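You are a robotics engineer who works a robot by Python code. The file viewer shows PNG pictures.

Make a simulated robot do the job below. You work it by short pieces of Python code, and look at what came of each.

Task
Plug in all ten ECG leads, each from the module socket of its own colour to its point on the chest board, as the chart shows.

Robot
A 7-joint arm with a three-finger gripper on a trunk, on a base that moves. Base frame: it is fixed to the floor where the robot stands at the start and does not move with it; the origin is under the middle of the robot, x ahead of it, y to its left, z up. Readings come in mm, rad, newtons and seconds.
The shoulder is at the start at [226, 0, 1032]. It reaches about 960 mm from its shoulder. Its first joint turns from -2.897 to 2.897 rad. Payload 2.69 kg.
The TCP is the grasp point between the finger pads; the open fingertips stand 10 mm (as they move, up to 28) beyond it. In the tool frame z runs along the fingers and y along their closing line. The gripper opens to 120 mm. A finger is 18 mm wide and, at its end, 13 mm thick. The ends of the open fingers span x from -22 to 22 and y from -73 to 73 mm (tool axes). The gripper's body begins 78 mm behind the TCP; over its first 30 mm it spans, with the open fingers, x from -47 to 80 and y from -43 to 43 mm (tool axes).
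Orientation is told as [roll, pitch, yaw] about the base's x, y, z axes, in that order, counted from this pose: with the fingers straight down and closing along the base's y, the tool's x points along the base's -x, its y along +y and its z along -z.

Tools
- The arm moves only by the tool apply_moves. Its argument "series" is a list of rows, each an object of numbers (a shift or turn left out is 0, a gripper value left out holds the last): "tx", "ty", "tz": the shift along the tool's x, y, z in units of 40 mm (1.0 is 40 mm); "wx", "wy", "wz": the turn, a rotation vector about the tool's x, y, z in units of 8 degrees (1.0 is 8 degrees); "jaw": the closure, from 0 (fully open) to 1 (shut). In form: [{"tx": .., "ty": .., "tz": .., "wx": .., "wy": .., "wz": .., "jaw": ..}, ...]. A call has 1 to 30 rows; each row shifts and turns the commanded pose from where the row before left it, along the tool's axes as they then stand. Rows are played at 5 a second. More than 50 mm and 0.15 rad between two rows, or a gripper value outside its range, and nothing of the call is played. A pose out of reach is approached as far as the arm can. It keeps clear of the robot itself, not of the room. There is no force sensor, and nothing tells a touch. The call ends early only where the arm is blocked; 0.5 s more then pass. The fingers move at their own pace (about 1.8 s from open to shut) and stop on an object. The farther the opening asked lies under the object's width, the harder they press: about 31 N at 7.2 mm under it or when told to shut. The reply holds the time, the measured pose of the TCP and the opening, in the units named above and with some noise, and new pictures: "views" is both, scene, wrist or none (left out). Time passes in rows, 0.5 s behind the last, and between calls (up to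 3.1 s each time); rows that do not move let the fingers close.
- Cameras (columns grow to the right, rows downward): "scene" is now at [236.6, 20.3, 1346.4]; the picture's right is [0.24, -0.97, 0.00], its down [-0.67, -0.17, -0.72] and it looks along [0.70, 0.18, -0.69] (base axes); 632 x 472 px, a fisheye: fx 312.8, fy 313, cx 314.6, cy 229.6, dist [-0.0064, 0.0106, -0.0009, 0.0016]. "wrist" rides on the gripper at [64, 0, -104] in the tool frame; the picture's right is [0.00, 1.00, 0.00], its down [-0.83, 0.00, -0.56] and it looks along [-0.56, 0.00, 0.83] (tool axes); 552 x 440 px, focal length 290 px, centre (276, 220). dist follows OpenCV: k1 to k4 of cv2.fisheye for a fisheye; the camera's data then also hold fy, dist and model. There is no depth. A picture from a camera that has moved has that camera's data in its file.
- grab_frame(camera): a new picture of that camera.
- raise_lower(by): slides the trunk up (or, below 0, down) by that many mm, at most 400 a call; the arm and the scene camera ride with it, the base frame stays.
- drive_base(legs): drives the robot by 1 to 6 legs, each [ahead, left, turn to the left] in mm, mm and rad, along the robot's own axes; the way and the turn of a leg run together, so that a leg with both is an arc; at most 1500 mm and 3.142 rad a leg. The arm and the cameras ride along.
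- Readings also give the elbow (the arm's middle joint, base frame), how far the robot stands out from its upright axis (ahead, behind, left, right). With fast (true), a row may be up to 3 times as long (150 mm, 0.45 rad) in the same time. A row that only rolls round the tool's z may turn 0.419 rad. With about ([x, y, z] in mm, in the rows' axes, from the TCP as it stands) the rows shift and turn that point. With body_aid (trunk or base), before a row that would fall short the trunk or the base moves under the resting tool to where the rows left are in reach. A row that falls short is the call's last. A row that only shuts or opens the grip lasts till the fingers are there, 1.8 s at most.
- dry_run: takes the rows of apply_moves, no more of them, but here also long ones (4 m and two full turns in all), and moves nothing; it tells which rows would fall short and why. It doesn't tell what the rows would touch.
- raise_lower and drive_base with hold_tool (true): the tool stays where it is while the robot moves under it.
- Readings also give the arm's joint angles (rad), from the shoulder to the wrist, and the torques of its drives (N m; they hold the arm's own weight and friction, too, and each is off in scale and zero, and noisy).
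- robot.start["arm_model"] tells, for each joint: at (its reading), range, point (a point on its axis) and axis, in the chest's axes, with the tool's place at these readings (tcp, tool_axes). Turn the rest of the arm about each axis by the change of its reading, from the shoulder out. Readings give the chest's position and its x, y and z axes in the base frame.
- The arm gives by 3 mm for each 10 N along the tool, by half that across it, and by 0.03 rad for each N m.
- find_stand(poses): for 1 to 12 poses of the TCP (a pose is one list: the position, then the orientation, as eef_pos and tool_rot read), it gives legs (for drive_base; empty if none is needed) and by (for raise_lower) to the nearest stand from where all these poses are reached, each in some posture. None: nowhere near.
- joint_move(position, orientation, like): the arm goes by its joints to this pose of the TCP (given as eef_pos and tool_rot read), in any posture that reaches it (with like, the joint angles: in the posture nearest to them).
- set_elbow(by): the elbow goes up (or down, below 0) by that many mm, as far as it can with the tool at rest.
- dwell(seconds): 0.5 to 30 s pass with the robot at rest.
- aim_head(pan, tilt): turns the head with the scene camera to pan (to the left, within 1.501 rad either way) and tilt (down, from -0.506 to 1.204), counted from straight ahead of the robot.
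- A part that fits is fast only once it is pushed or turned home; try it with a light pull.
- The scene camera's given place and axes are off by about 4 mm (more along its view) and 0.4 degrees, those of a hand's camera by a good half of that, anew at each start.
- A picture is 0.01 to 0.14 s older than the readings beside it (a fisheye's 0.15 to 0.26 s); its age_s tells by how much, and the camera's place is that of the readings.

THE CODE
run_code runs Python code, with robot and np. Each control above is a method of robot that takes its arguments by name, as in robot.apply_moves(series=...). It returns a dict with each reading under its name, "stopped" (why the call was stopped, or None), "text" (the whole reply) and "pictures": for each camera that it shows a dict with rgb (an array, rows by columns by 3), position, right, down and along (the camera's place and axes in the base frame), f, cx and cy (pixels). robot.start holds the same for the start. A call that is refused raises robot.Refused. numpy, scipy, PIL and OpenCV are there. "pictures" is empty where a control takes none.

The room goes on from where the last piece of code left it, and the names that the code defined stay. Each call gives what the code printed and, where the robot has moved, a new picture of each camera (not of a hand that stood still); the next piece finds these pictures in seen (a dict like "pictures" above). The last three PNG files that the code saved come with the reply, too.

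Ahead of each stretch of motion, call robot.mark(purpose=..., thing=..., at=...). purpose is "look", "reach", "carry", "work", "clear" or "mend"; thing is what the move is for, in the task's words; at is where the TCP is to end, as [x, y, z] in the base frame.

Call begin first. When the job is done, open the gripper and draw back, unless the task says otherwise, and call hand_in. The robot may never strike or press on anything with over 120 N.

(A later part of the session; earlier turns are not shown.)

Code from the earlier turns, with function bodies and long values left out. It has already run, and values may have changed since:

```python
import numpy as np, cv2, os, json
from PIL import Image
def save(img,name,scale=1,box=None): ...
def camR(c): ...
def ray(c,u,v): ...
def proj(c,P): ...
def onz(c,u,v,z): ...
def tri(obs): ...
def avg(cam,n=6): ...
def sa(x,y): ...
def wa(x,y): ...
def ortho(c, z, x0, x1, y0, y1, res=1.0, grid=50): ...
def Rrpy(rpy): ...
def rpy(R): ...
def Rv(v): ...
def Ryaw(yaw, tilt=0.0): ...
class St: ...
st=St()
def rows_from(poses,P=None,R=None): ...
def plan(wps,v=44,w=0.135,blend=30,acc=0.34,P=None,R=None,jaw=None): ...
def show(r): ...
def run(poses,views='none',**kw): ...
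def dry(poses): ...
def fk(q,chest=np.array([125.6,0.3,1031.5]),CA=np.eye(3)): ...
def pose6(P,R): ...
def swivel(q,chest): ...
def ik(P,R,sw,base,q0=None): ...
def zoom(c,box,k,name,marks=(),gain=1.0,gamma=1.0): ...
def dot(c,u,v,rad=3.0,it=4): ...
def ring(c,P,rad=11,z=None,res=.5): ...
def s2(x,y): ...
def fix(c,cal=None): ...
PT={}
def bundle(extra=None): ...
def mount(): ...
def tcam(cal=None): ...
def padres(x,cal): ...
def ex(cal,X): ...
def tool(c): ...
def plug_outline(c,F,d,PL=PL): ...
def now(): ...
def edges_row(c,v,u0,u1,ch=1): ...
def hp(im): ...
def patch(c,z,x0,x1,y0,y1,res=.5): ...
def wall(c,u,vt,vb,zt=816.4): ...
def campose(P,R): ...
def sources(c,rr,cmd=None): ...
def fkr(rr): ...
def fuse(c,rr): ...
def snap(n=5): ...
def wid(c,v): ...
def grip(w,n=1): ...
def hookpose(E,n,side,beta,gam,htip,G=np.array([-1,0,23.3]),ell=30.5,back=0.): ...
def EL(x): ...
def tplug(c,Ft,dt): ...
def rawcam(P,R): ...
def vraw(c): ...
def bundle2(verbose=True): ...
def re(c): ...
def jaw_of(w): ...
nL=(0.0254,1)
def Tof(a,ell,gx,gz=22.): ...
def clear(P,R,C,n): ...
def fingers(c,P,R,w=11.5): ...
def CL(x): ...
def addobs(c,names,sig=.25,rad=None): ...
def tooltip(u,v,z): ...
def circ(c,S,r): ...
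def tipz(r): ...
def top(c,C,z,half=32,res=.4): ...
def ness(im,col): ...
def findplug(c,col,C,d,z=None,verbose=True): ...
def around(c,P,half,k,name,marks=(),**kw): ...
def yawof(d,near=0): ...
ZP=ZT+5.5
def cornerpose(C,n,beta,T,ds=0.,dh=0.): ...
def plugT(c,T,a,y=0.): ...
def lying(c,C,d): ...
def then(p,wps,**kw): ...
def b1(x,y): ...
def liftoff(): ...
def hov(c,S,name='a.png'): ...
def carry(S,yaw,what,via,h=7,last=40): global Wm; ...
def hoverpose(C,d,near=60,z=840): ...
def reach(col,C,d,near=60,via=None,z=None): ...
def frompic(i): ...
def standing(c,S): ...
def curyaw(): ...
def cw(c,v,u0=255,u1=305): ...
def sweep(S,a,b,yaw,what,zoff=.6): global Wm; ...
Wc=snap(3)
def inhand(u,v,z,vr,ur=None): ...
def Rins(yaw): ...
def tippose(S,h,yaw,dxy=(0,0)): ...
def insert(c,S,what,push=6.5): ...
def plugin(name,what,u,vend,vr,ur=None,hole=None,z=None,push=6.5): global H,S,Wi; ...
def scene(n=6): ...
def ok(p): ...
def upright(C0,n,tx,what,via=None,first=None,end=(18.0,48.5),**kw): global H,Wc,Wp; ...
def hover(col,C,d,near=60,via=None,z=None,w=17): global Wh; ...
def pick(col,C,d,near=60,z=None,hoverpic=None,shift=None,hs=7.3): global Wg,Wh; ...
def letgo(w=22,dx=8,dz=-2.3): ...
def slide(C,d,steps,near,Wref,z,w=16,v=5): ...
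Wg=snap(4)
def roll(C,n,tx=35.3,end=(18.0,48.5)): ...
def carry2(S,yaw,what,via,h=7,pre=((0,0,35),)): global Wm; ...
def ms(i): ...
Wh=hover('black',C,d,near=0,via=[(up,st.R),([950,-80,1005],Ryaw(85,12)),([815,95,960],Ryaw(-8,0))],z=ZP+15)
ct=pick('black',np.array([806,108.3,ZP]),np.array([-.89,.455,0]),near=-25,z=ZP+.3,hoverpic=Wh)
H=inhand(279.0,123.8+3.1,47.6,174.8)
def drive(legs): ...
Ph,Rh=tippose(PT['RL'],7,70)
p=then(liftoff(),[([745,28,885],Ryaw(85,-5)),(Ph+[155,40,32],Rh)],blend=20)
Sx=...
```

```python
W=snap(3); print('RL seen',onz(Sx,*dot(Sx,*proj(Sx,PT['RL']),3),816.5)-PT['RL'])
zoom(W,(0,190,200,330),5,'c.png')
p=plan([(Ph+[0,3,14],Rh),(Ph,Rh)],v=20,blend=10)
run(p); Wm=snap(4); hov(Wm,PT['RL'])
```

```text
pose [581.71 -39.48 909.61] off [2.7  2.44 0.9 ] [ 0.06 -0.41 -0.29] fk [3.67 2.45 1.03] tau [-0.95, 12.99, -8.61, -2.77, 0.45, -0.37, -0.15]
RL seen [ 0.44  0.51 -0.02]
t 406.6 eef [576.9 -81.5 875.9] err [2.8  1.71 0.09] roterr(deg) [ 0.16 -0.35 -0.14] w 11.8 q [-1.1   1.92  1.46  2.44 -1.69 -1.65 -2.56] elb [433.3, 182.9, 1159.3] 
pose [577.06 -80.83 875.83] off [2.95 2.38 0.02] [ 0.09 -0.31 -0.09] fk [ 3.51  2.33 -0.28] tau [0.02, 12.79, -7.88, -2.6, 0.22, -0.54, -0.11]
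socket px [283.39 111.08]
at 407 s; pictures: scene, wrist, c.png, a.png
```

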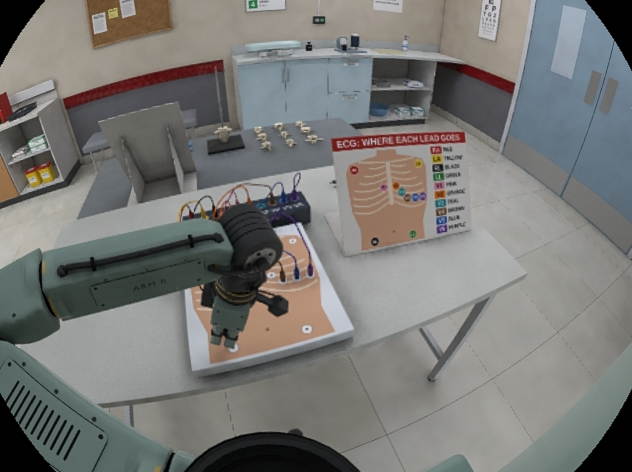

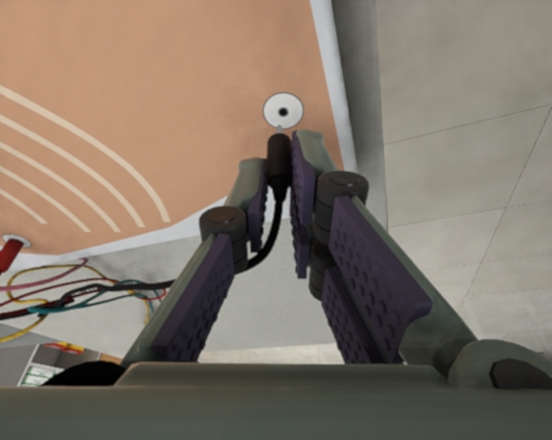

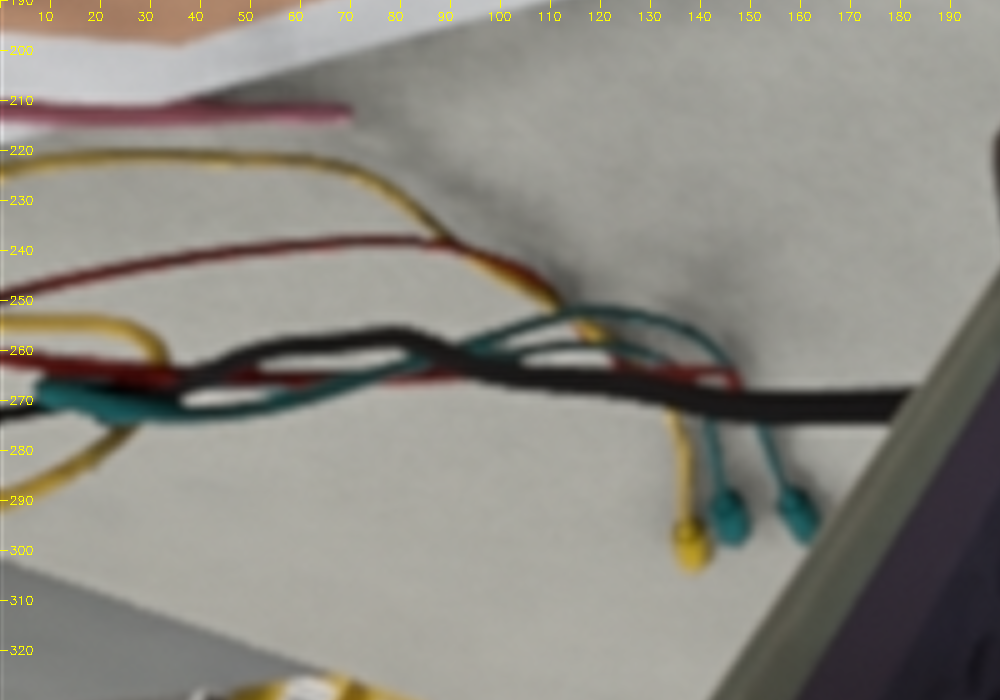

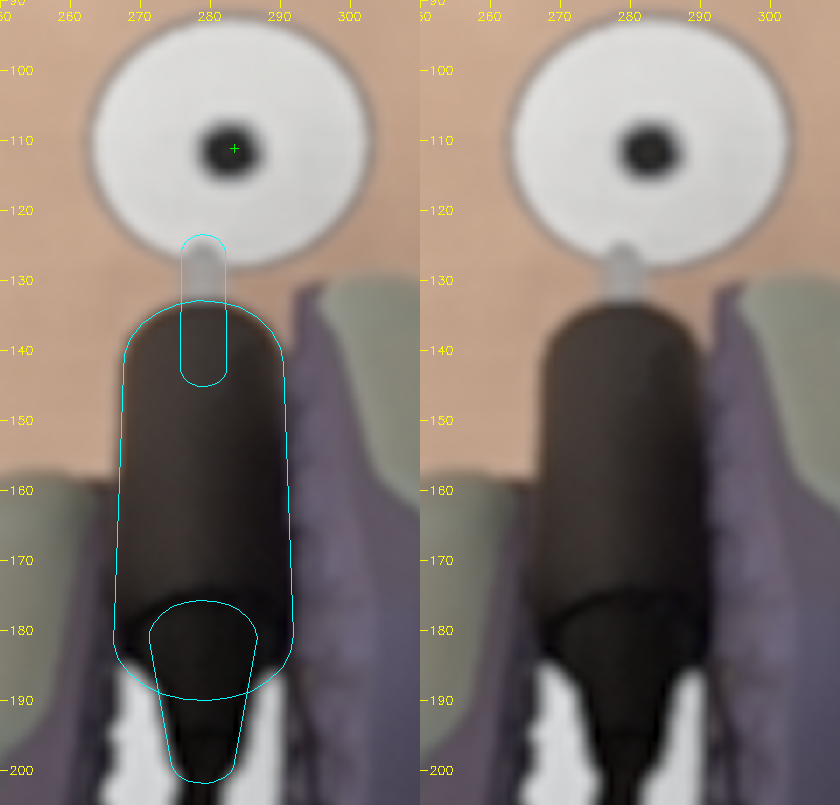

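```python
Wi=plugin('RL','black lead',279.0,124.2,174.9,ur=278.8,z=47.5)
zoom(Wi,(0,220,200,370),5,'c.png')
```

```text
{'T': array([17.28, -0.16, 47.5 ]), 'a': np.float64(18.8), 'fy': np.float64(0.0016741985390874852)}
hole [282.77 111.7 ]
S [574.35 -83.9  816.52] [0.41 0.23 0.  ]
tip err [2.86 2.35 8.77]
t 407.9 eef [574.1 -84.2 860.8] err [ 2.84  1.09 -0.74] roterr(deg) [ 0.02 -0.42 -0.15] w 11.8 q [-1.09  1.91  1.5   2.46 -1.66 -1.63 -2.58] elb [434.2, 183.9, 1151.1] 
  first push: tip [-0.55 -0.07 -5.19]
t 408.8 eef [574.8 -83.7 854.1] err [3.54 1.59 5.96] roterr(deg) [ 0.02 -0.42 -0.15] w 11.8 q [-1.09  1.91  1.53  2.46 -1.64 -1.61 -2.59] elb [435.4, 182.3, 1153.3] 
  pressed: tip [ -1.23   0.19 -13.79] force ~ 16.9
t 409.6 eef [574.9 -83.6 854.1] err [ 3.64  1.69 -1.45] roterr(deg) [-0.14 -0.19 -0.21] w 11.8 q [-1.09  1.91  1.52  2.46 -1.64 -1.61 -2.59] elb [435.5, 182.5, 1148.4] 
  pulled: tip [ -0.42  -0.97 -13.14]
pose [574.02 -83.26 853.87] off [ 2.76  2.03 -1.68] [-0.1  -0.2  -0.24] fk [ 3.15  1.49 -1.94] tau [-0.41, 14.11, -8.61, -3.48, 1.18, -1.16, -0.09]
at 410 s; pictures: scene, wrist, a.png, c.png
```

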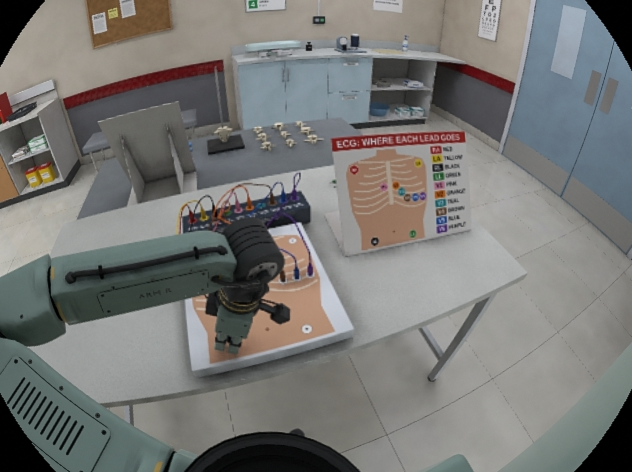

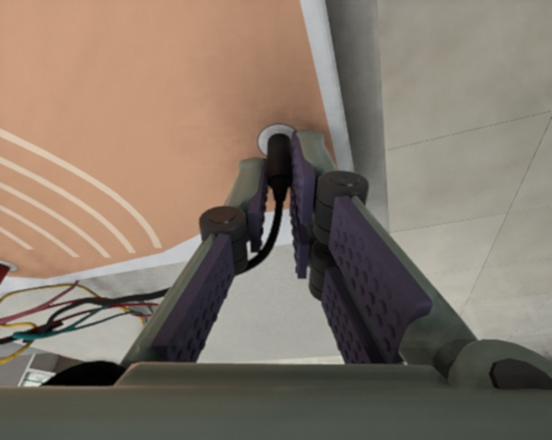

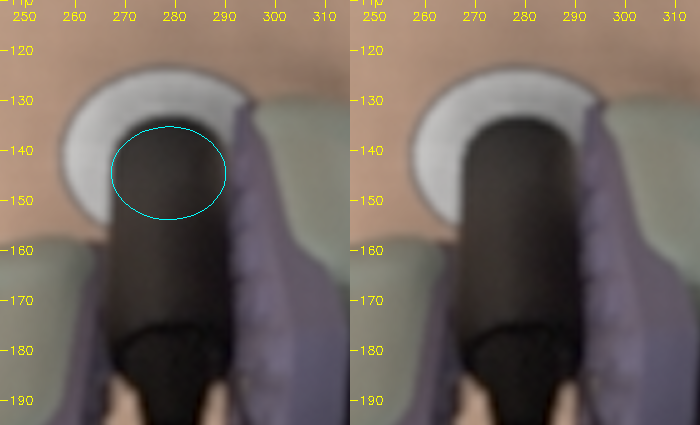

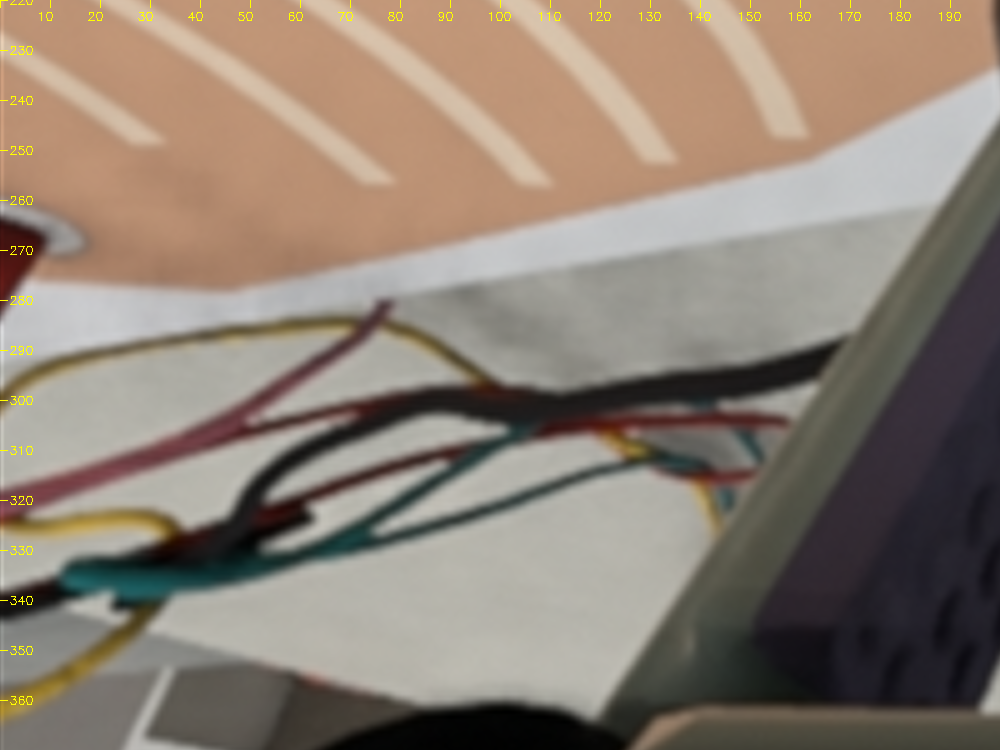

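```python
for px in ((138.5,300),(146,294),(160,293)): print(onz(W,*px,ZP))
LASTTHING='black lead'
letgo(); up=st.P+[-3,-3,70]
p=plan([(up,st.R),([600,-30,965],Ryaw(50,10)),([700,190,950],Ryaw(-70,0),jaw_of(17))])
if ok(p):
    robot.mark(purpose='reach',thing='yellow lead',at=[880,260,809])
    run(p)
    Sx=scene(6); zoom(Sx,(60,170,340,370),4,'a.png',gamma=.8)
    W=snap(3); Image.fromarray(ortho(W,ZP,720,1020,40,400,res=.4,grid=50)).save('b.png')
```

```text
[967.06 270.   786.9 ]
[934.6  251.48 786.9 ]
[908.11 255.63 786.9 ]
t 410.3 eef [574.6 -82.5 853.5] err [3.34 2.79 0.25] roterr(deg) [-0.14 -0.02 -0.04] w 20.0 q [-1.09  1.9   1.53  2.46 -1.64 -1.61 -2.58] elb [438.5, 183.9, 1150.7] 
t 415.3 eef [701.9 191.6 950.7] err [1.9 1.6 0.7] roterr(deg) [ 0.16 -0.61 -0.53] w 16.4 q [-1.37  1.75  1.35  1.56 -1.75 -1.78  1.  ] elb [356.1, 237.7, 1103.6] 
pose [702.94 191.76 951.82] off [2.94 1.76 1.82] [ 0.18 -0.57 -0.39] fk [3.25 1.97 2.34] tau [-0.08, 20.4, -10.63, -1.0, 0.12, 0.16, -0.15]
at 415 s; pictures: scene, wrist, a.png, b.png
```

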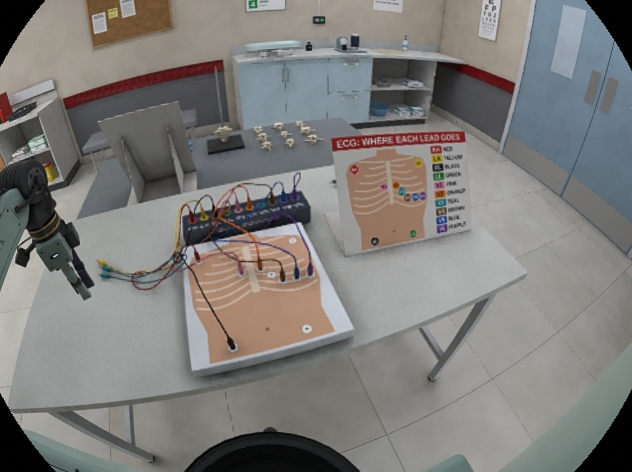

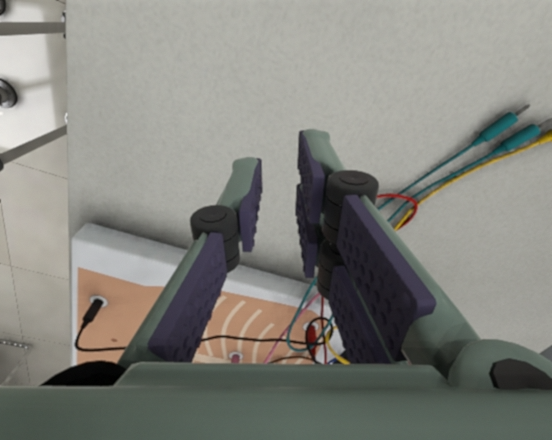

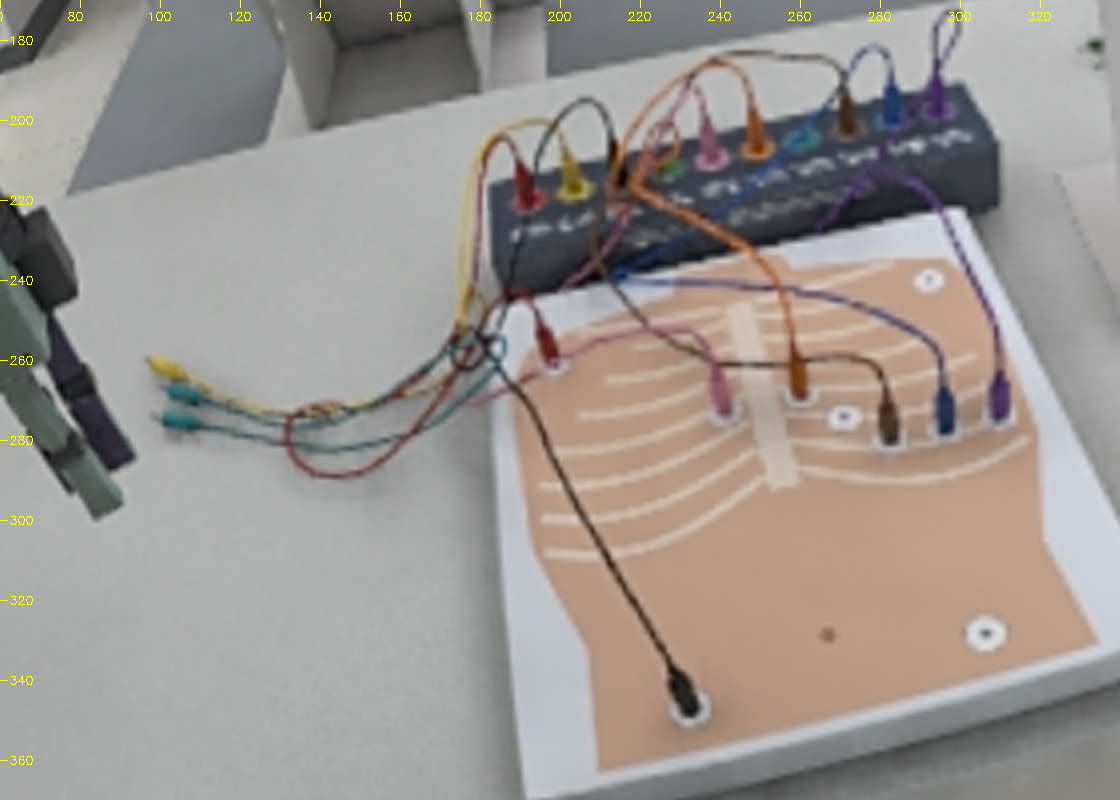

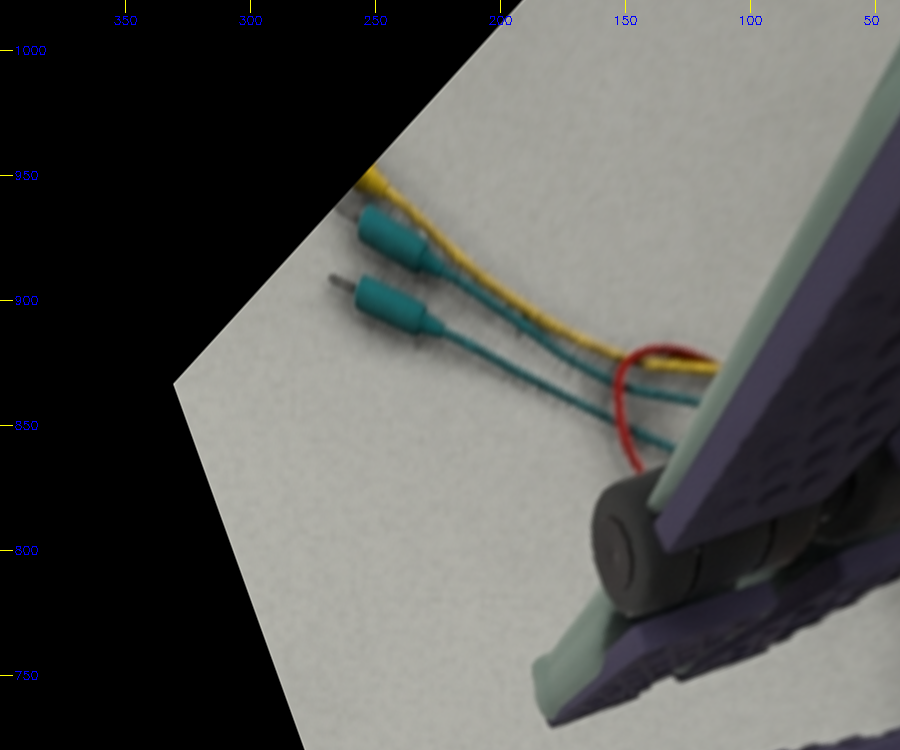

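```python
C,d=findplug(Sx,'yellow',np.array([960,264,0.]),np.array([.57,.82,0]))
r=drive([[125,0,0]])
Wh=hover('yellow',C,d,near=-120,via=[(C+[-25,-20,130],Ryaw(-115,0))],w=16)
```

```text
yellow centre [958.65 264.19] dir 51.3 rms 0.21
None [142.4, -102.4, -0.006] [824.9, 191.0, 951.4] [728.0, 306.0, 401.0, 306.0]
t 420.0 eef [955.1 260.9 842.7] err [1.32 2.8  2.8 ] roterr(deg) [ 0.22 -0.55 -0.19] w 16.4 q [-0.97  1.61  1.49  0.83 -1.55 -1.65  2.39] elb [601.8, 176.0, 1048.4] 
pose [954.53 260.21 842.8 ] off [0.75 2.11 2.9 ] [ 0.15 -0.51 -0.21] fk [0.9  2.2  2.87] tau [-0.52, 27.01, -8.34, 0.8, 0.02, 0.13, -0.12]
at 420 s; pictures: scene, wrist, a.png
```

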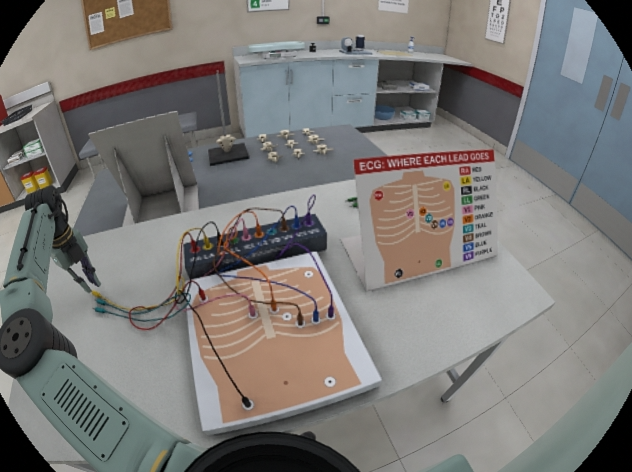

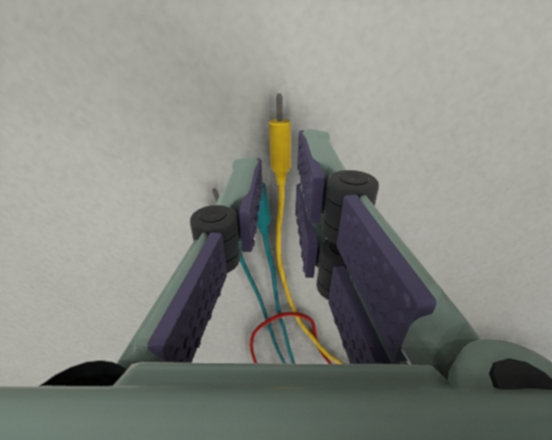

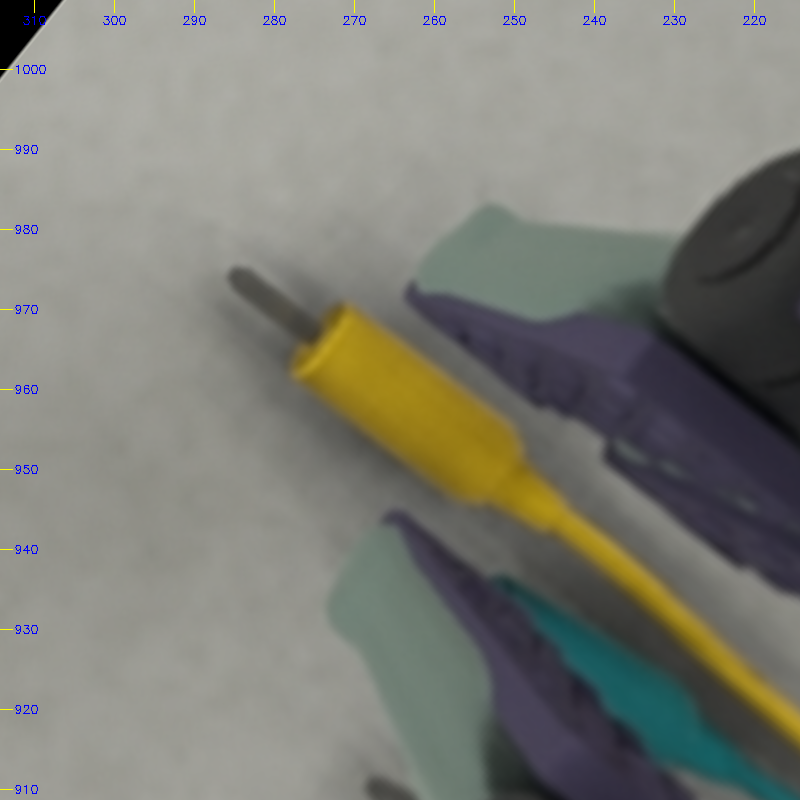

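```python
C,d=findplug(Wh,'yellow',np.array([958.5,263.5,0.]),np.array([.6,.8,0]),ZP); C=C+.8*d
W=slide(C,d,[(2,1,.3),(2,7.5,.3),(0,6,.3),(-9.0,6,0)],-120,Wh,ZP,w=16)
Cg=W['P']+W['R']@[9.3,0,21.4]
zoom(W,(215,75,345,235),5,'a.png',marks=lying(W,Cg,W['R'][:,0]),gamma=.7)
```

```text
yellow centre [957.99 263.18] dir 52.8 rms 0.08
t 422.1 eef [960.4 253.1 808.9] err [3.03 1.35 3.5 ] roterr(deg) [ 0.29 -0.66 -0.42] w 16.4 q [-0.96  1.56  1.5   0.84 -1.51 -1.61  2.35] elb [606.2, 172.2, 1027.5] 
pose [959.83 252.65 808.69] off [2.46 0.89 3.3 ] [ 0.26 -0.6  -0.43] fk [2.47 1.42 3.11] tau [-0.51, 27.37, -8.48, 0.32, 0.06, 0.0, -0.13]
at 422 s; pictures: scene, wrist, a.png
```

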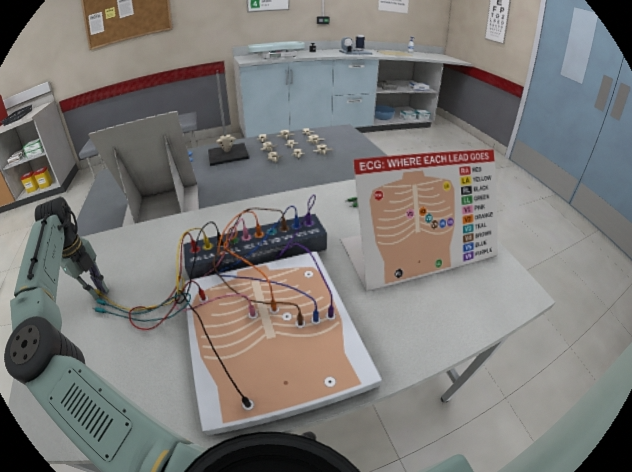

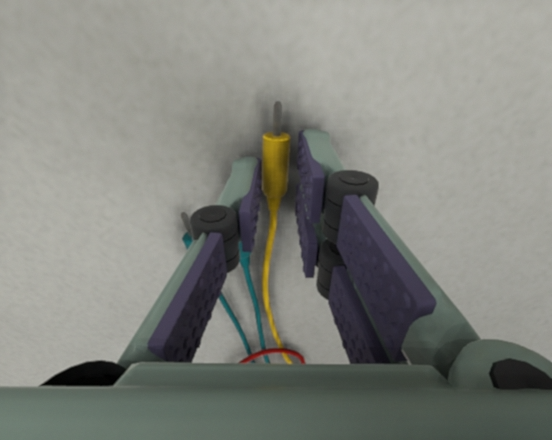

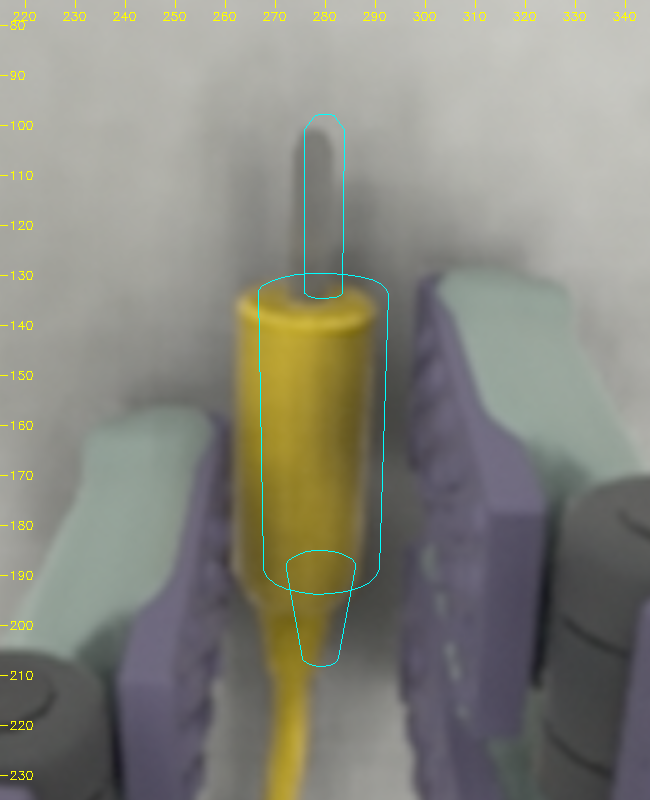

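```python
r=run([(st.P+st.R@[-.6,-.8,0],st.R,st.jaw),(st.P+st.R@[-.6,-.8,0],st.R,jaw_of(8.3))]); Wg=snap(2)
zoom(Wg,(245,75,315,215),5,'c.png',marks=lying(Wg,Wg['P']+Wg['R']@[9.3,0,21.4],Wg['R'][:,0]),gamma=.7)
if 10.5<r['grip_width']<13.2:
    Tm=upright(CL(715),nL,(34.4,22.6),'yellow lead',first=[(st.P+[-3,-3,30],None),([870,245,870],Ryaw(-70,0)),([785,175,870],Ryaw(-5,0)),([730,90,850],Ryaw(60,12))])
```

```text
t 423.1 eef [958.9 252.4 808.6] err [2.53 0.64 3.2 ] roterr(deg) [ 0.2  -0.59 -0.42] w 12.1 q [-0.96  1.56  1.5   0.84 -1.51 -1.61  2.35] elb [604.6, 175.2, 1026.9] 
pose [958.46 253.09 808.52] off [2.09 1.33 3.12] [ 0.18 -0.49 -0.44] fk [2.34 1.97 3.17] tau [-0.27, 27.14, -8.36, 0.23, -0.01, 0.07, -0.07]
t 430.6 eef [716.9  32.  821.3] err [ 1.2   3.77 -0.01] roterr(deg) [-0.13 -0.52 -0.26] w 12.1 q [-1.28  1.77  1.63  2.35 -1.44 -1.75 -2.6 ] elb [507.6, 223.2, 1095.8] 
pose [716.61  33.09 821.27] off [ 0.92  4.86 -0.04] [-0.06 -0.51 -0.26] fk [ 1.24  5.57 -0.18] tau [-0.07, 14.54, -8.88, -0.89, 0.42, -0.52, -0.11]
corr [ 0.73  3.89 -0.51]
t 433.4 eef [717.6  36.5 820.6] err [2.42 3.75 0.78] roterr(deg) [ 0.12 -0.74 -0.28] w 12.1 q [-1.63  1.43  1.46  2.11 -1.86 -1.55 -2.04] elb [385.0, 255.8, 974.8] 
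pose [717.05  36.58 820.13] off [1.88 3.83 0.3 ] [ 0.16 -0.78 -0.22] fk [2.12 3.67 0.52] tau [0.76, 15.75, -10.55, 1.03, -0.97, 0.49, -0.08]
corner in tool [17.13  1.51 47.47]
at 433 s; pictures: scene, wrist, c.png, a.png
```

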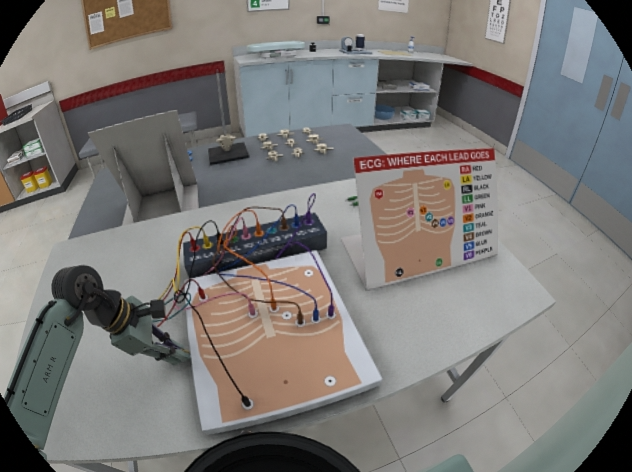

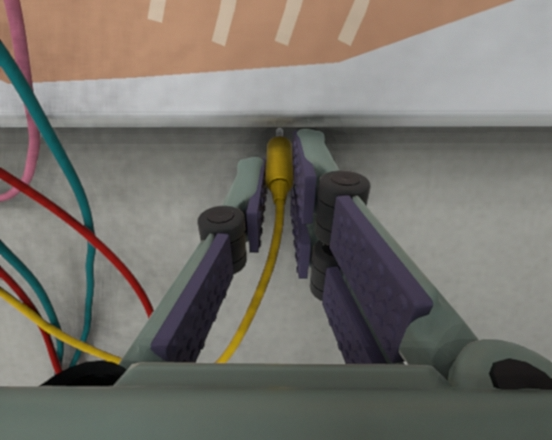

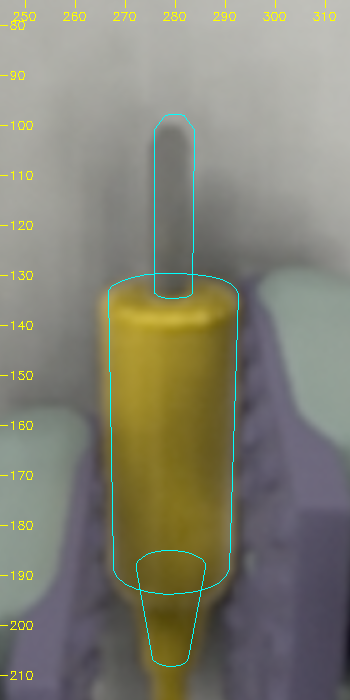

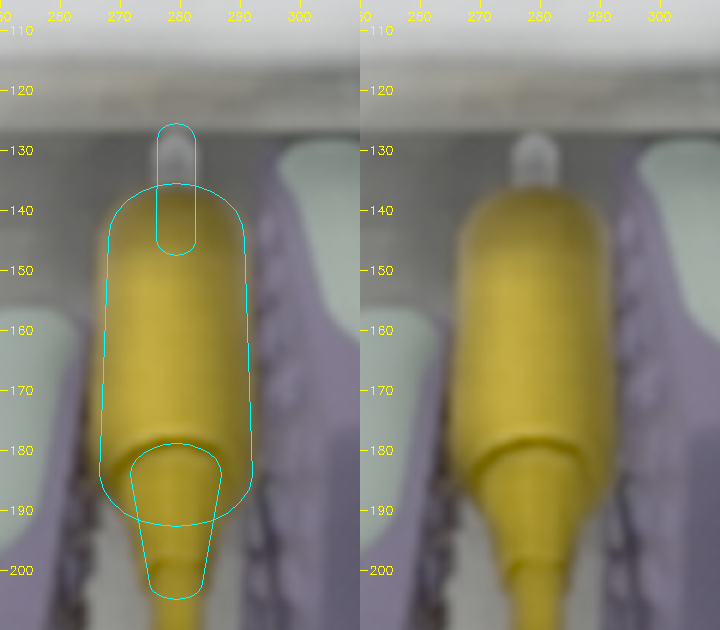

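```python
H=inhand(279.2,127+3.1,47.3,178.5); print(H)
Ph,Rh=tippose(PT['LA'],7,52)
p1=then(liftoff(),[([725,50,900],Ryaw(86,-8)),([750,0,965],Ryaw(75,8)),([795,-170,965],Ryaw(58,17))],blend=25)
p2=then(p1,[(Ph+[0,5,55],Rh),(Ph,Rh)])
if ok(p2):
    robot.mark(purpose='carry',thing='yellow lead',at=[float(v) for v in Ph])
    run(p1); W=snap(3); Sx=scene(6); zoom(Sx,(70,190,350,420),4,'a.png',gamma=.8)
```

```text
{'T': array([15.92, -0.05, 47.3 ]), 'a': np.float64(19.1), 'fy': 0.0}
t 436.4 eef [ 794.4 -167.5  964.2] err [-0.6  2.5 -0.8] roterr(deg) [ 0.27 -0.36 -0.07] w 12.1 q [-0.81  1.98  1.37  2.05 -1.79 -1.74 -2.28] elb [622.7, 110.0, 1181.3] 
pose [ 794.02 -167.11  963.86] off [-0.98  2.89 -1.14] [ 0.22 -0.44 -0.05] fk [-0.84  2.73 -1.11] tau [-0.93, 14.62, -9.57, -3.18, 0.39, -0.23, -0.12]
at 437 s; pictures: scene, wrist, a.png
```

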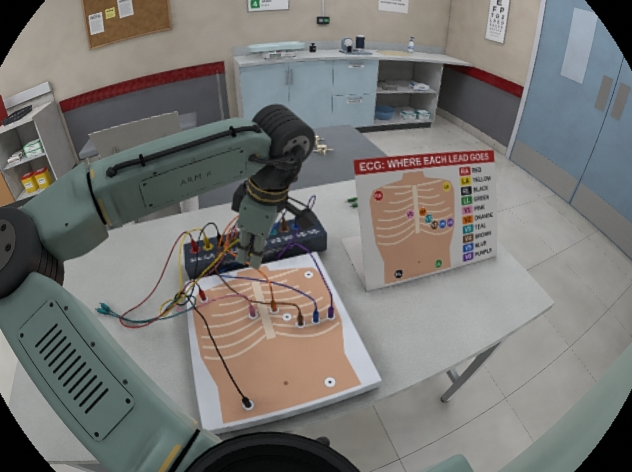

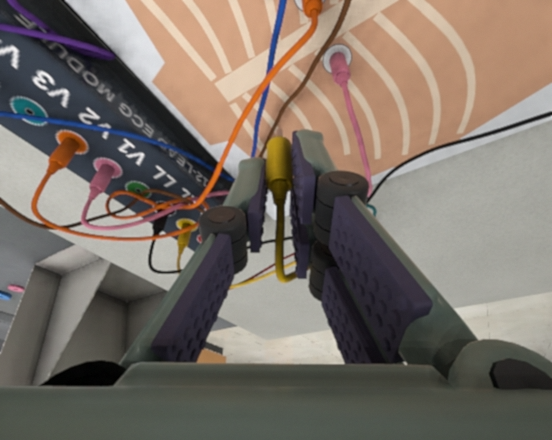

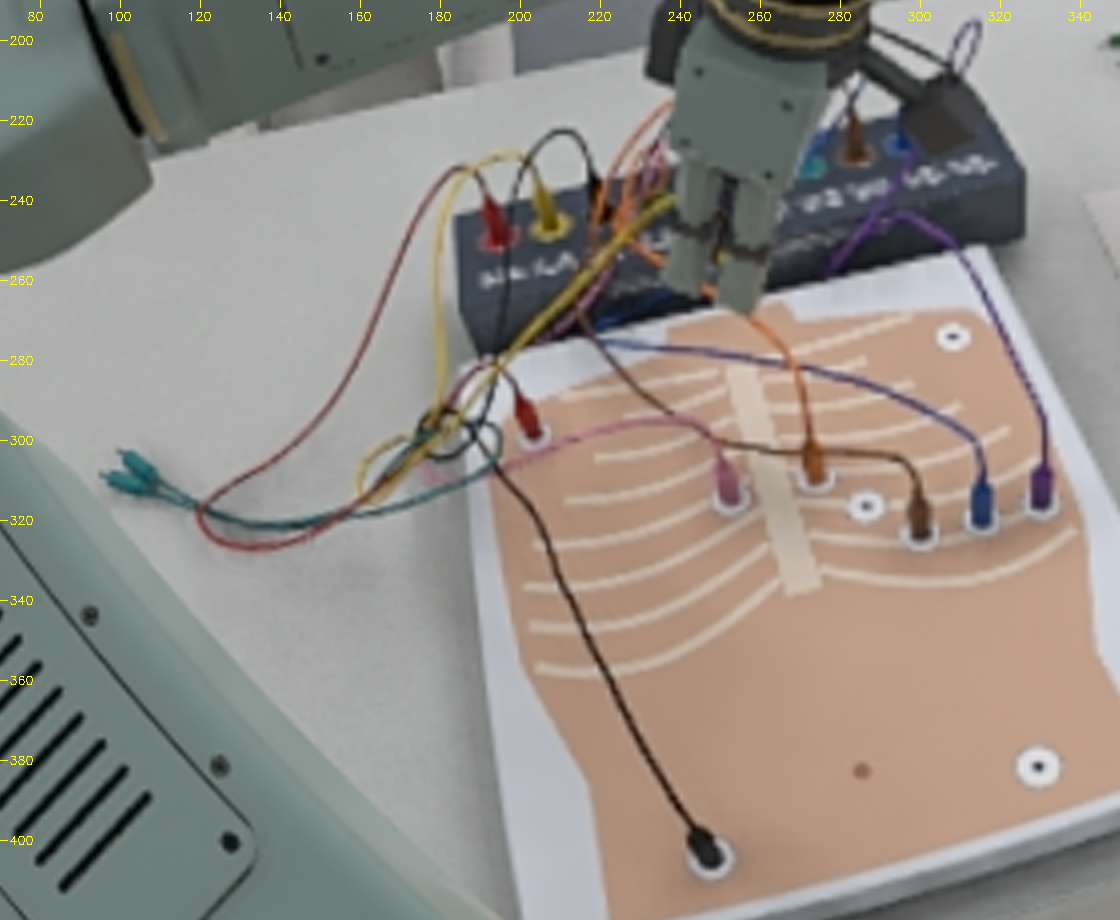

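```python
run(plan([(Ph+[0,5,55],Rh),(Ph,Rh)])); Wm=snap(4); hov(Wm,PT['LA'])
Sx=scene(6); zoom(Sx,(70,190,350,420),4,'b.png',gamma=.8)
```

```text
t 440.6 eef [ 828.4 -286.3  874.2] err [-0.11  1.82 -0.84] roterr(deg) [ 0.33 -0.67 -0.2 ] w 12.1 q [-0.41  1.9   1.65  1.88 -1.62 -1.64 -2.35] elb [695.7, 0.9, 1146.4] 
pose [ 828.41 -285.87  873.5 ] off [-0.09  2.26 -1.54] [ 0.35 -0.58 -0.23] fk [ 0.06  2.12 -1.99] tau [0.0, 17.93, -10.09, -2.41, 0.39, -0.25, -0.14]
socket px [276.86 117.91]
at 441 s; pictures: scene, wrist, a.png, b.png
```

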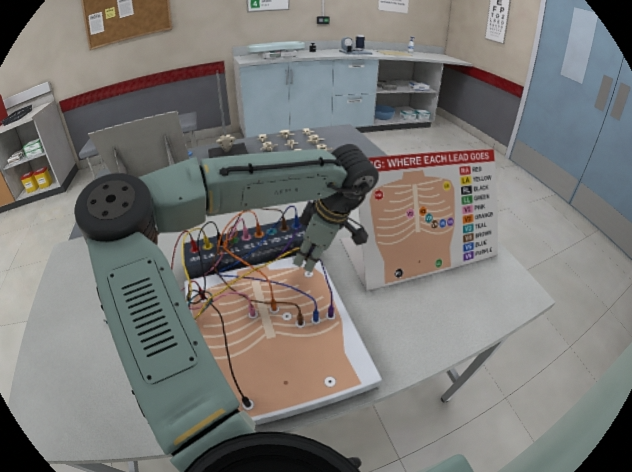

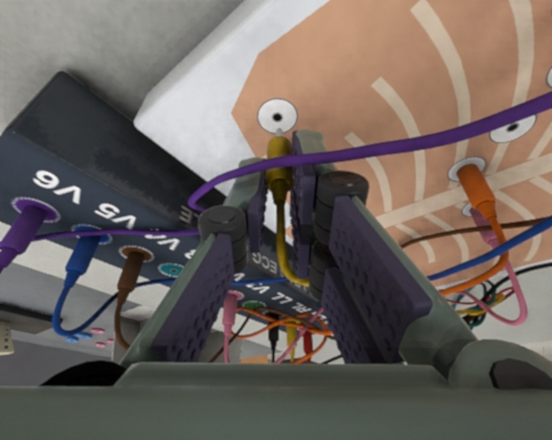

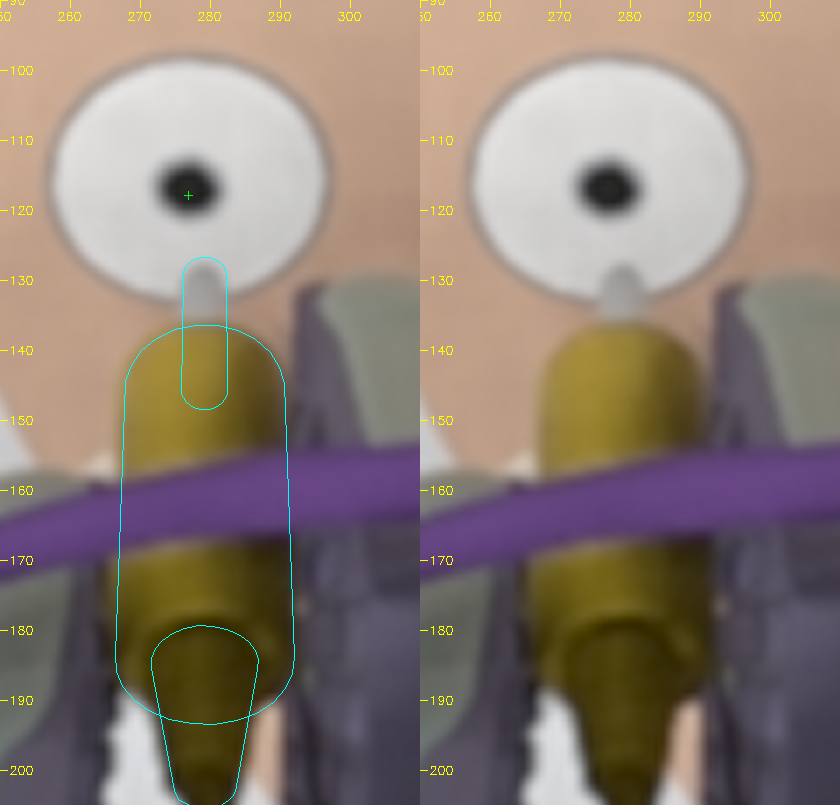

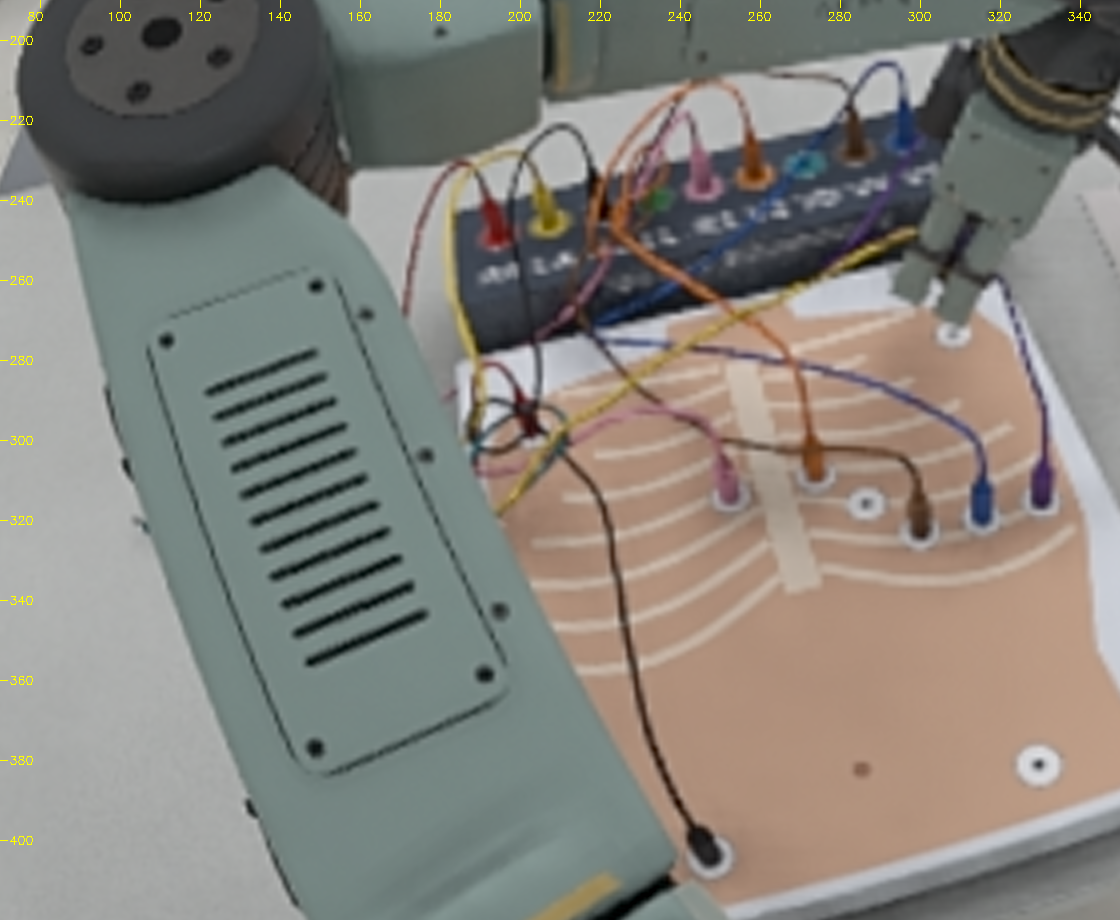

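```python
Wi=plugin('LA','yellow lead',279.1,127.4,178.6,ur=278.7,z=47.1)
```

```text
{'T': array([15.78, -0.1 , 47.1 ]), 'a': np.float64(18.8), 'fy': np.float64(0.004098943079263363)}
hole [276.96 116.99]
S [ 828.44 -288.21  816.53] [-0.37 -0.39  0.  ]
tip err [0.86 2.98 7.31]
t 441.8 eef [ 828.4 -288.7  862.9] err [0.75 2.07 0.67] roterr(deg) [ 0.32 -0.5  -0.12] w 12.1 q [-0.4   1.88  1.66  1.89 -1.6  -1.63 -2.37] elb [699.3, 2.4, 1137.0] 
  first push: tip [ 0.15  0.82 -4.14]
t 442.8 eef [ 828.2 -287.9  852.9] err [0.55 2.87 4.07] roterr(deg) [ 0.44 -0.73 -0.1 ] w 12.1 q [-0.4   1.87  1.68  1.89 -1.58 -1.62 -2.37] elb [700.5, -0.5, 1133.1] 
  pressed: tip [  1.18   2.02 -13.48] force ~ 17.9
t 443.6 eef [ 828.4 -287.9  852.7] err [ 0.75  2.87 -3.85] roterr(deg) [ 0.44 -0.46 -0.32] w 12.1 q [-0.4   1.87  1.67  1.89 -1.58 -1.63 -2.37] elb [700.5, -0.5, 1133.1] 
  pulled: tip [  1.07   1.34 -13.22]
pose [ 828.78 -287.32  852.54] off [ 1.13  3.45 -4.  ] [ 0.47 -0.43 -0.24] fk [ 1.23  3.32 -4.02] tau [0.53, 19.83, -13.21, -1.86, 0.26, -0.06, -0.1]
at 444 s; pictures: scene, wrist, a.png
```

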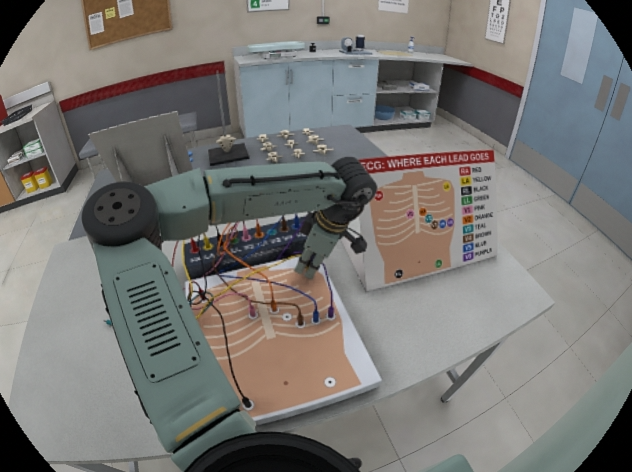

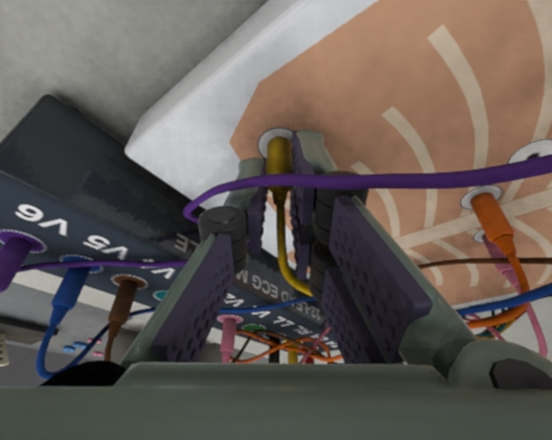

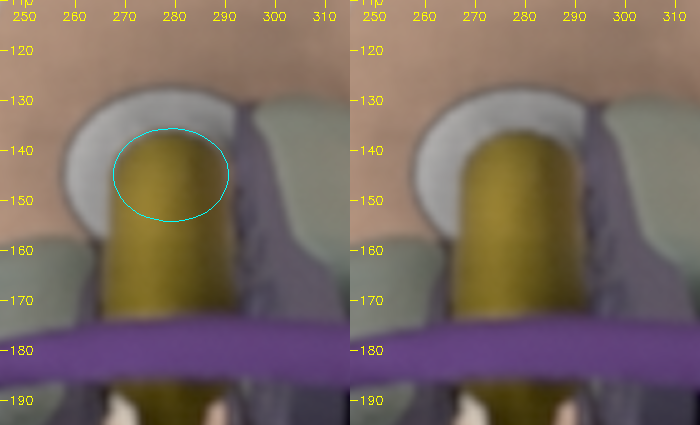

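```python
LASTTHING='yellow lead'
letgo(dz=-2.6); up=st.P+[2,2,75]
p=plan([(up,st.R),([830,-240,990],Ryaw(45,12)),([845,120,960],Ryaw(-85,0),jaw_of(16)),([850,185,890],Ryaw(-108,0))])
if ok(p):
    robot.mark(purpose='reach',thing='teal lead',at=[860,200,809])
    run(p)
    Sx=scene(6); zoom(Sx,(70,190,350,420),4,'b.png',gamma=.8)
    W=snap(3); Image.fromarray(ortho(W,ZP,760,940,100,280,res=.2,grid=10)).save('a.png')
```

```text
t 444.3 eef [ 828.6 -290.1  853.4] err [ 0.95  0.67 -0.55] roterr(deg) [ 0.18 -0.87 -0.26] w 21.0 q [-0.4   1.86  1.67  1.89 -1.58 -1.62 -2.38] elb [700.5, -0.5, 1133.1] 
t 450.0 eef [852.4 187.3 890.7] err [2.4 2.3 0.7] roterr(deg) [ 0.18 -0.54 -0.35] w 16.1 q [-1.31  1.68  1.43  1.53 -1.67 -1.71  1.66] elb [494.2, 233.5, 1067.7] 
pose [852.12 187.05 891.1 ] off [2.12 2.05 1.1 ] [ 0.22 -0.62 -0.26] fk [2.   2.2  1.39] tau [-0.38, 22.01, -11.23, -0.55, -0.07, -0.05, -0.07]
at 450 s; pictures: scene, wrist, b.png, a.png
```

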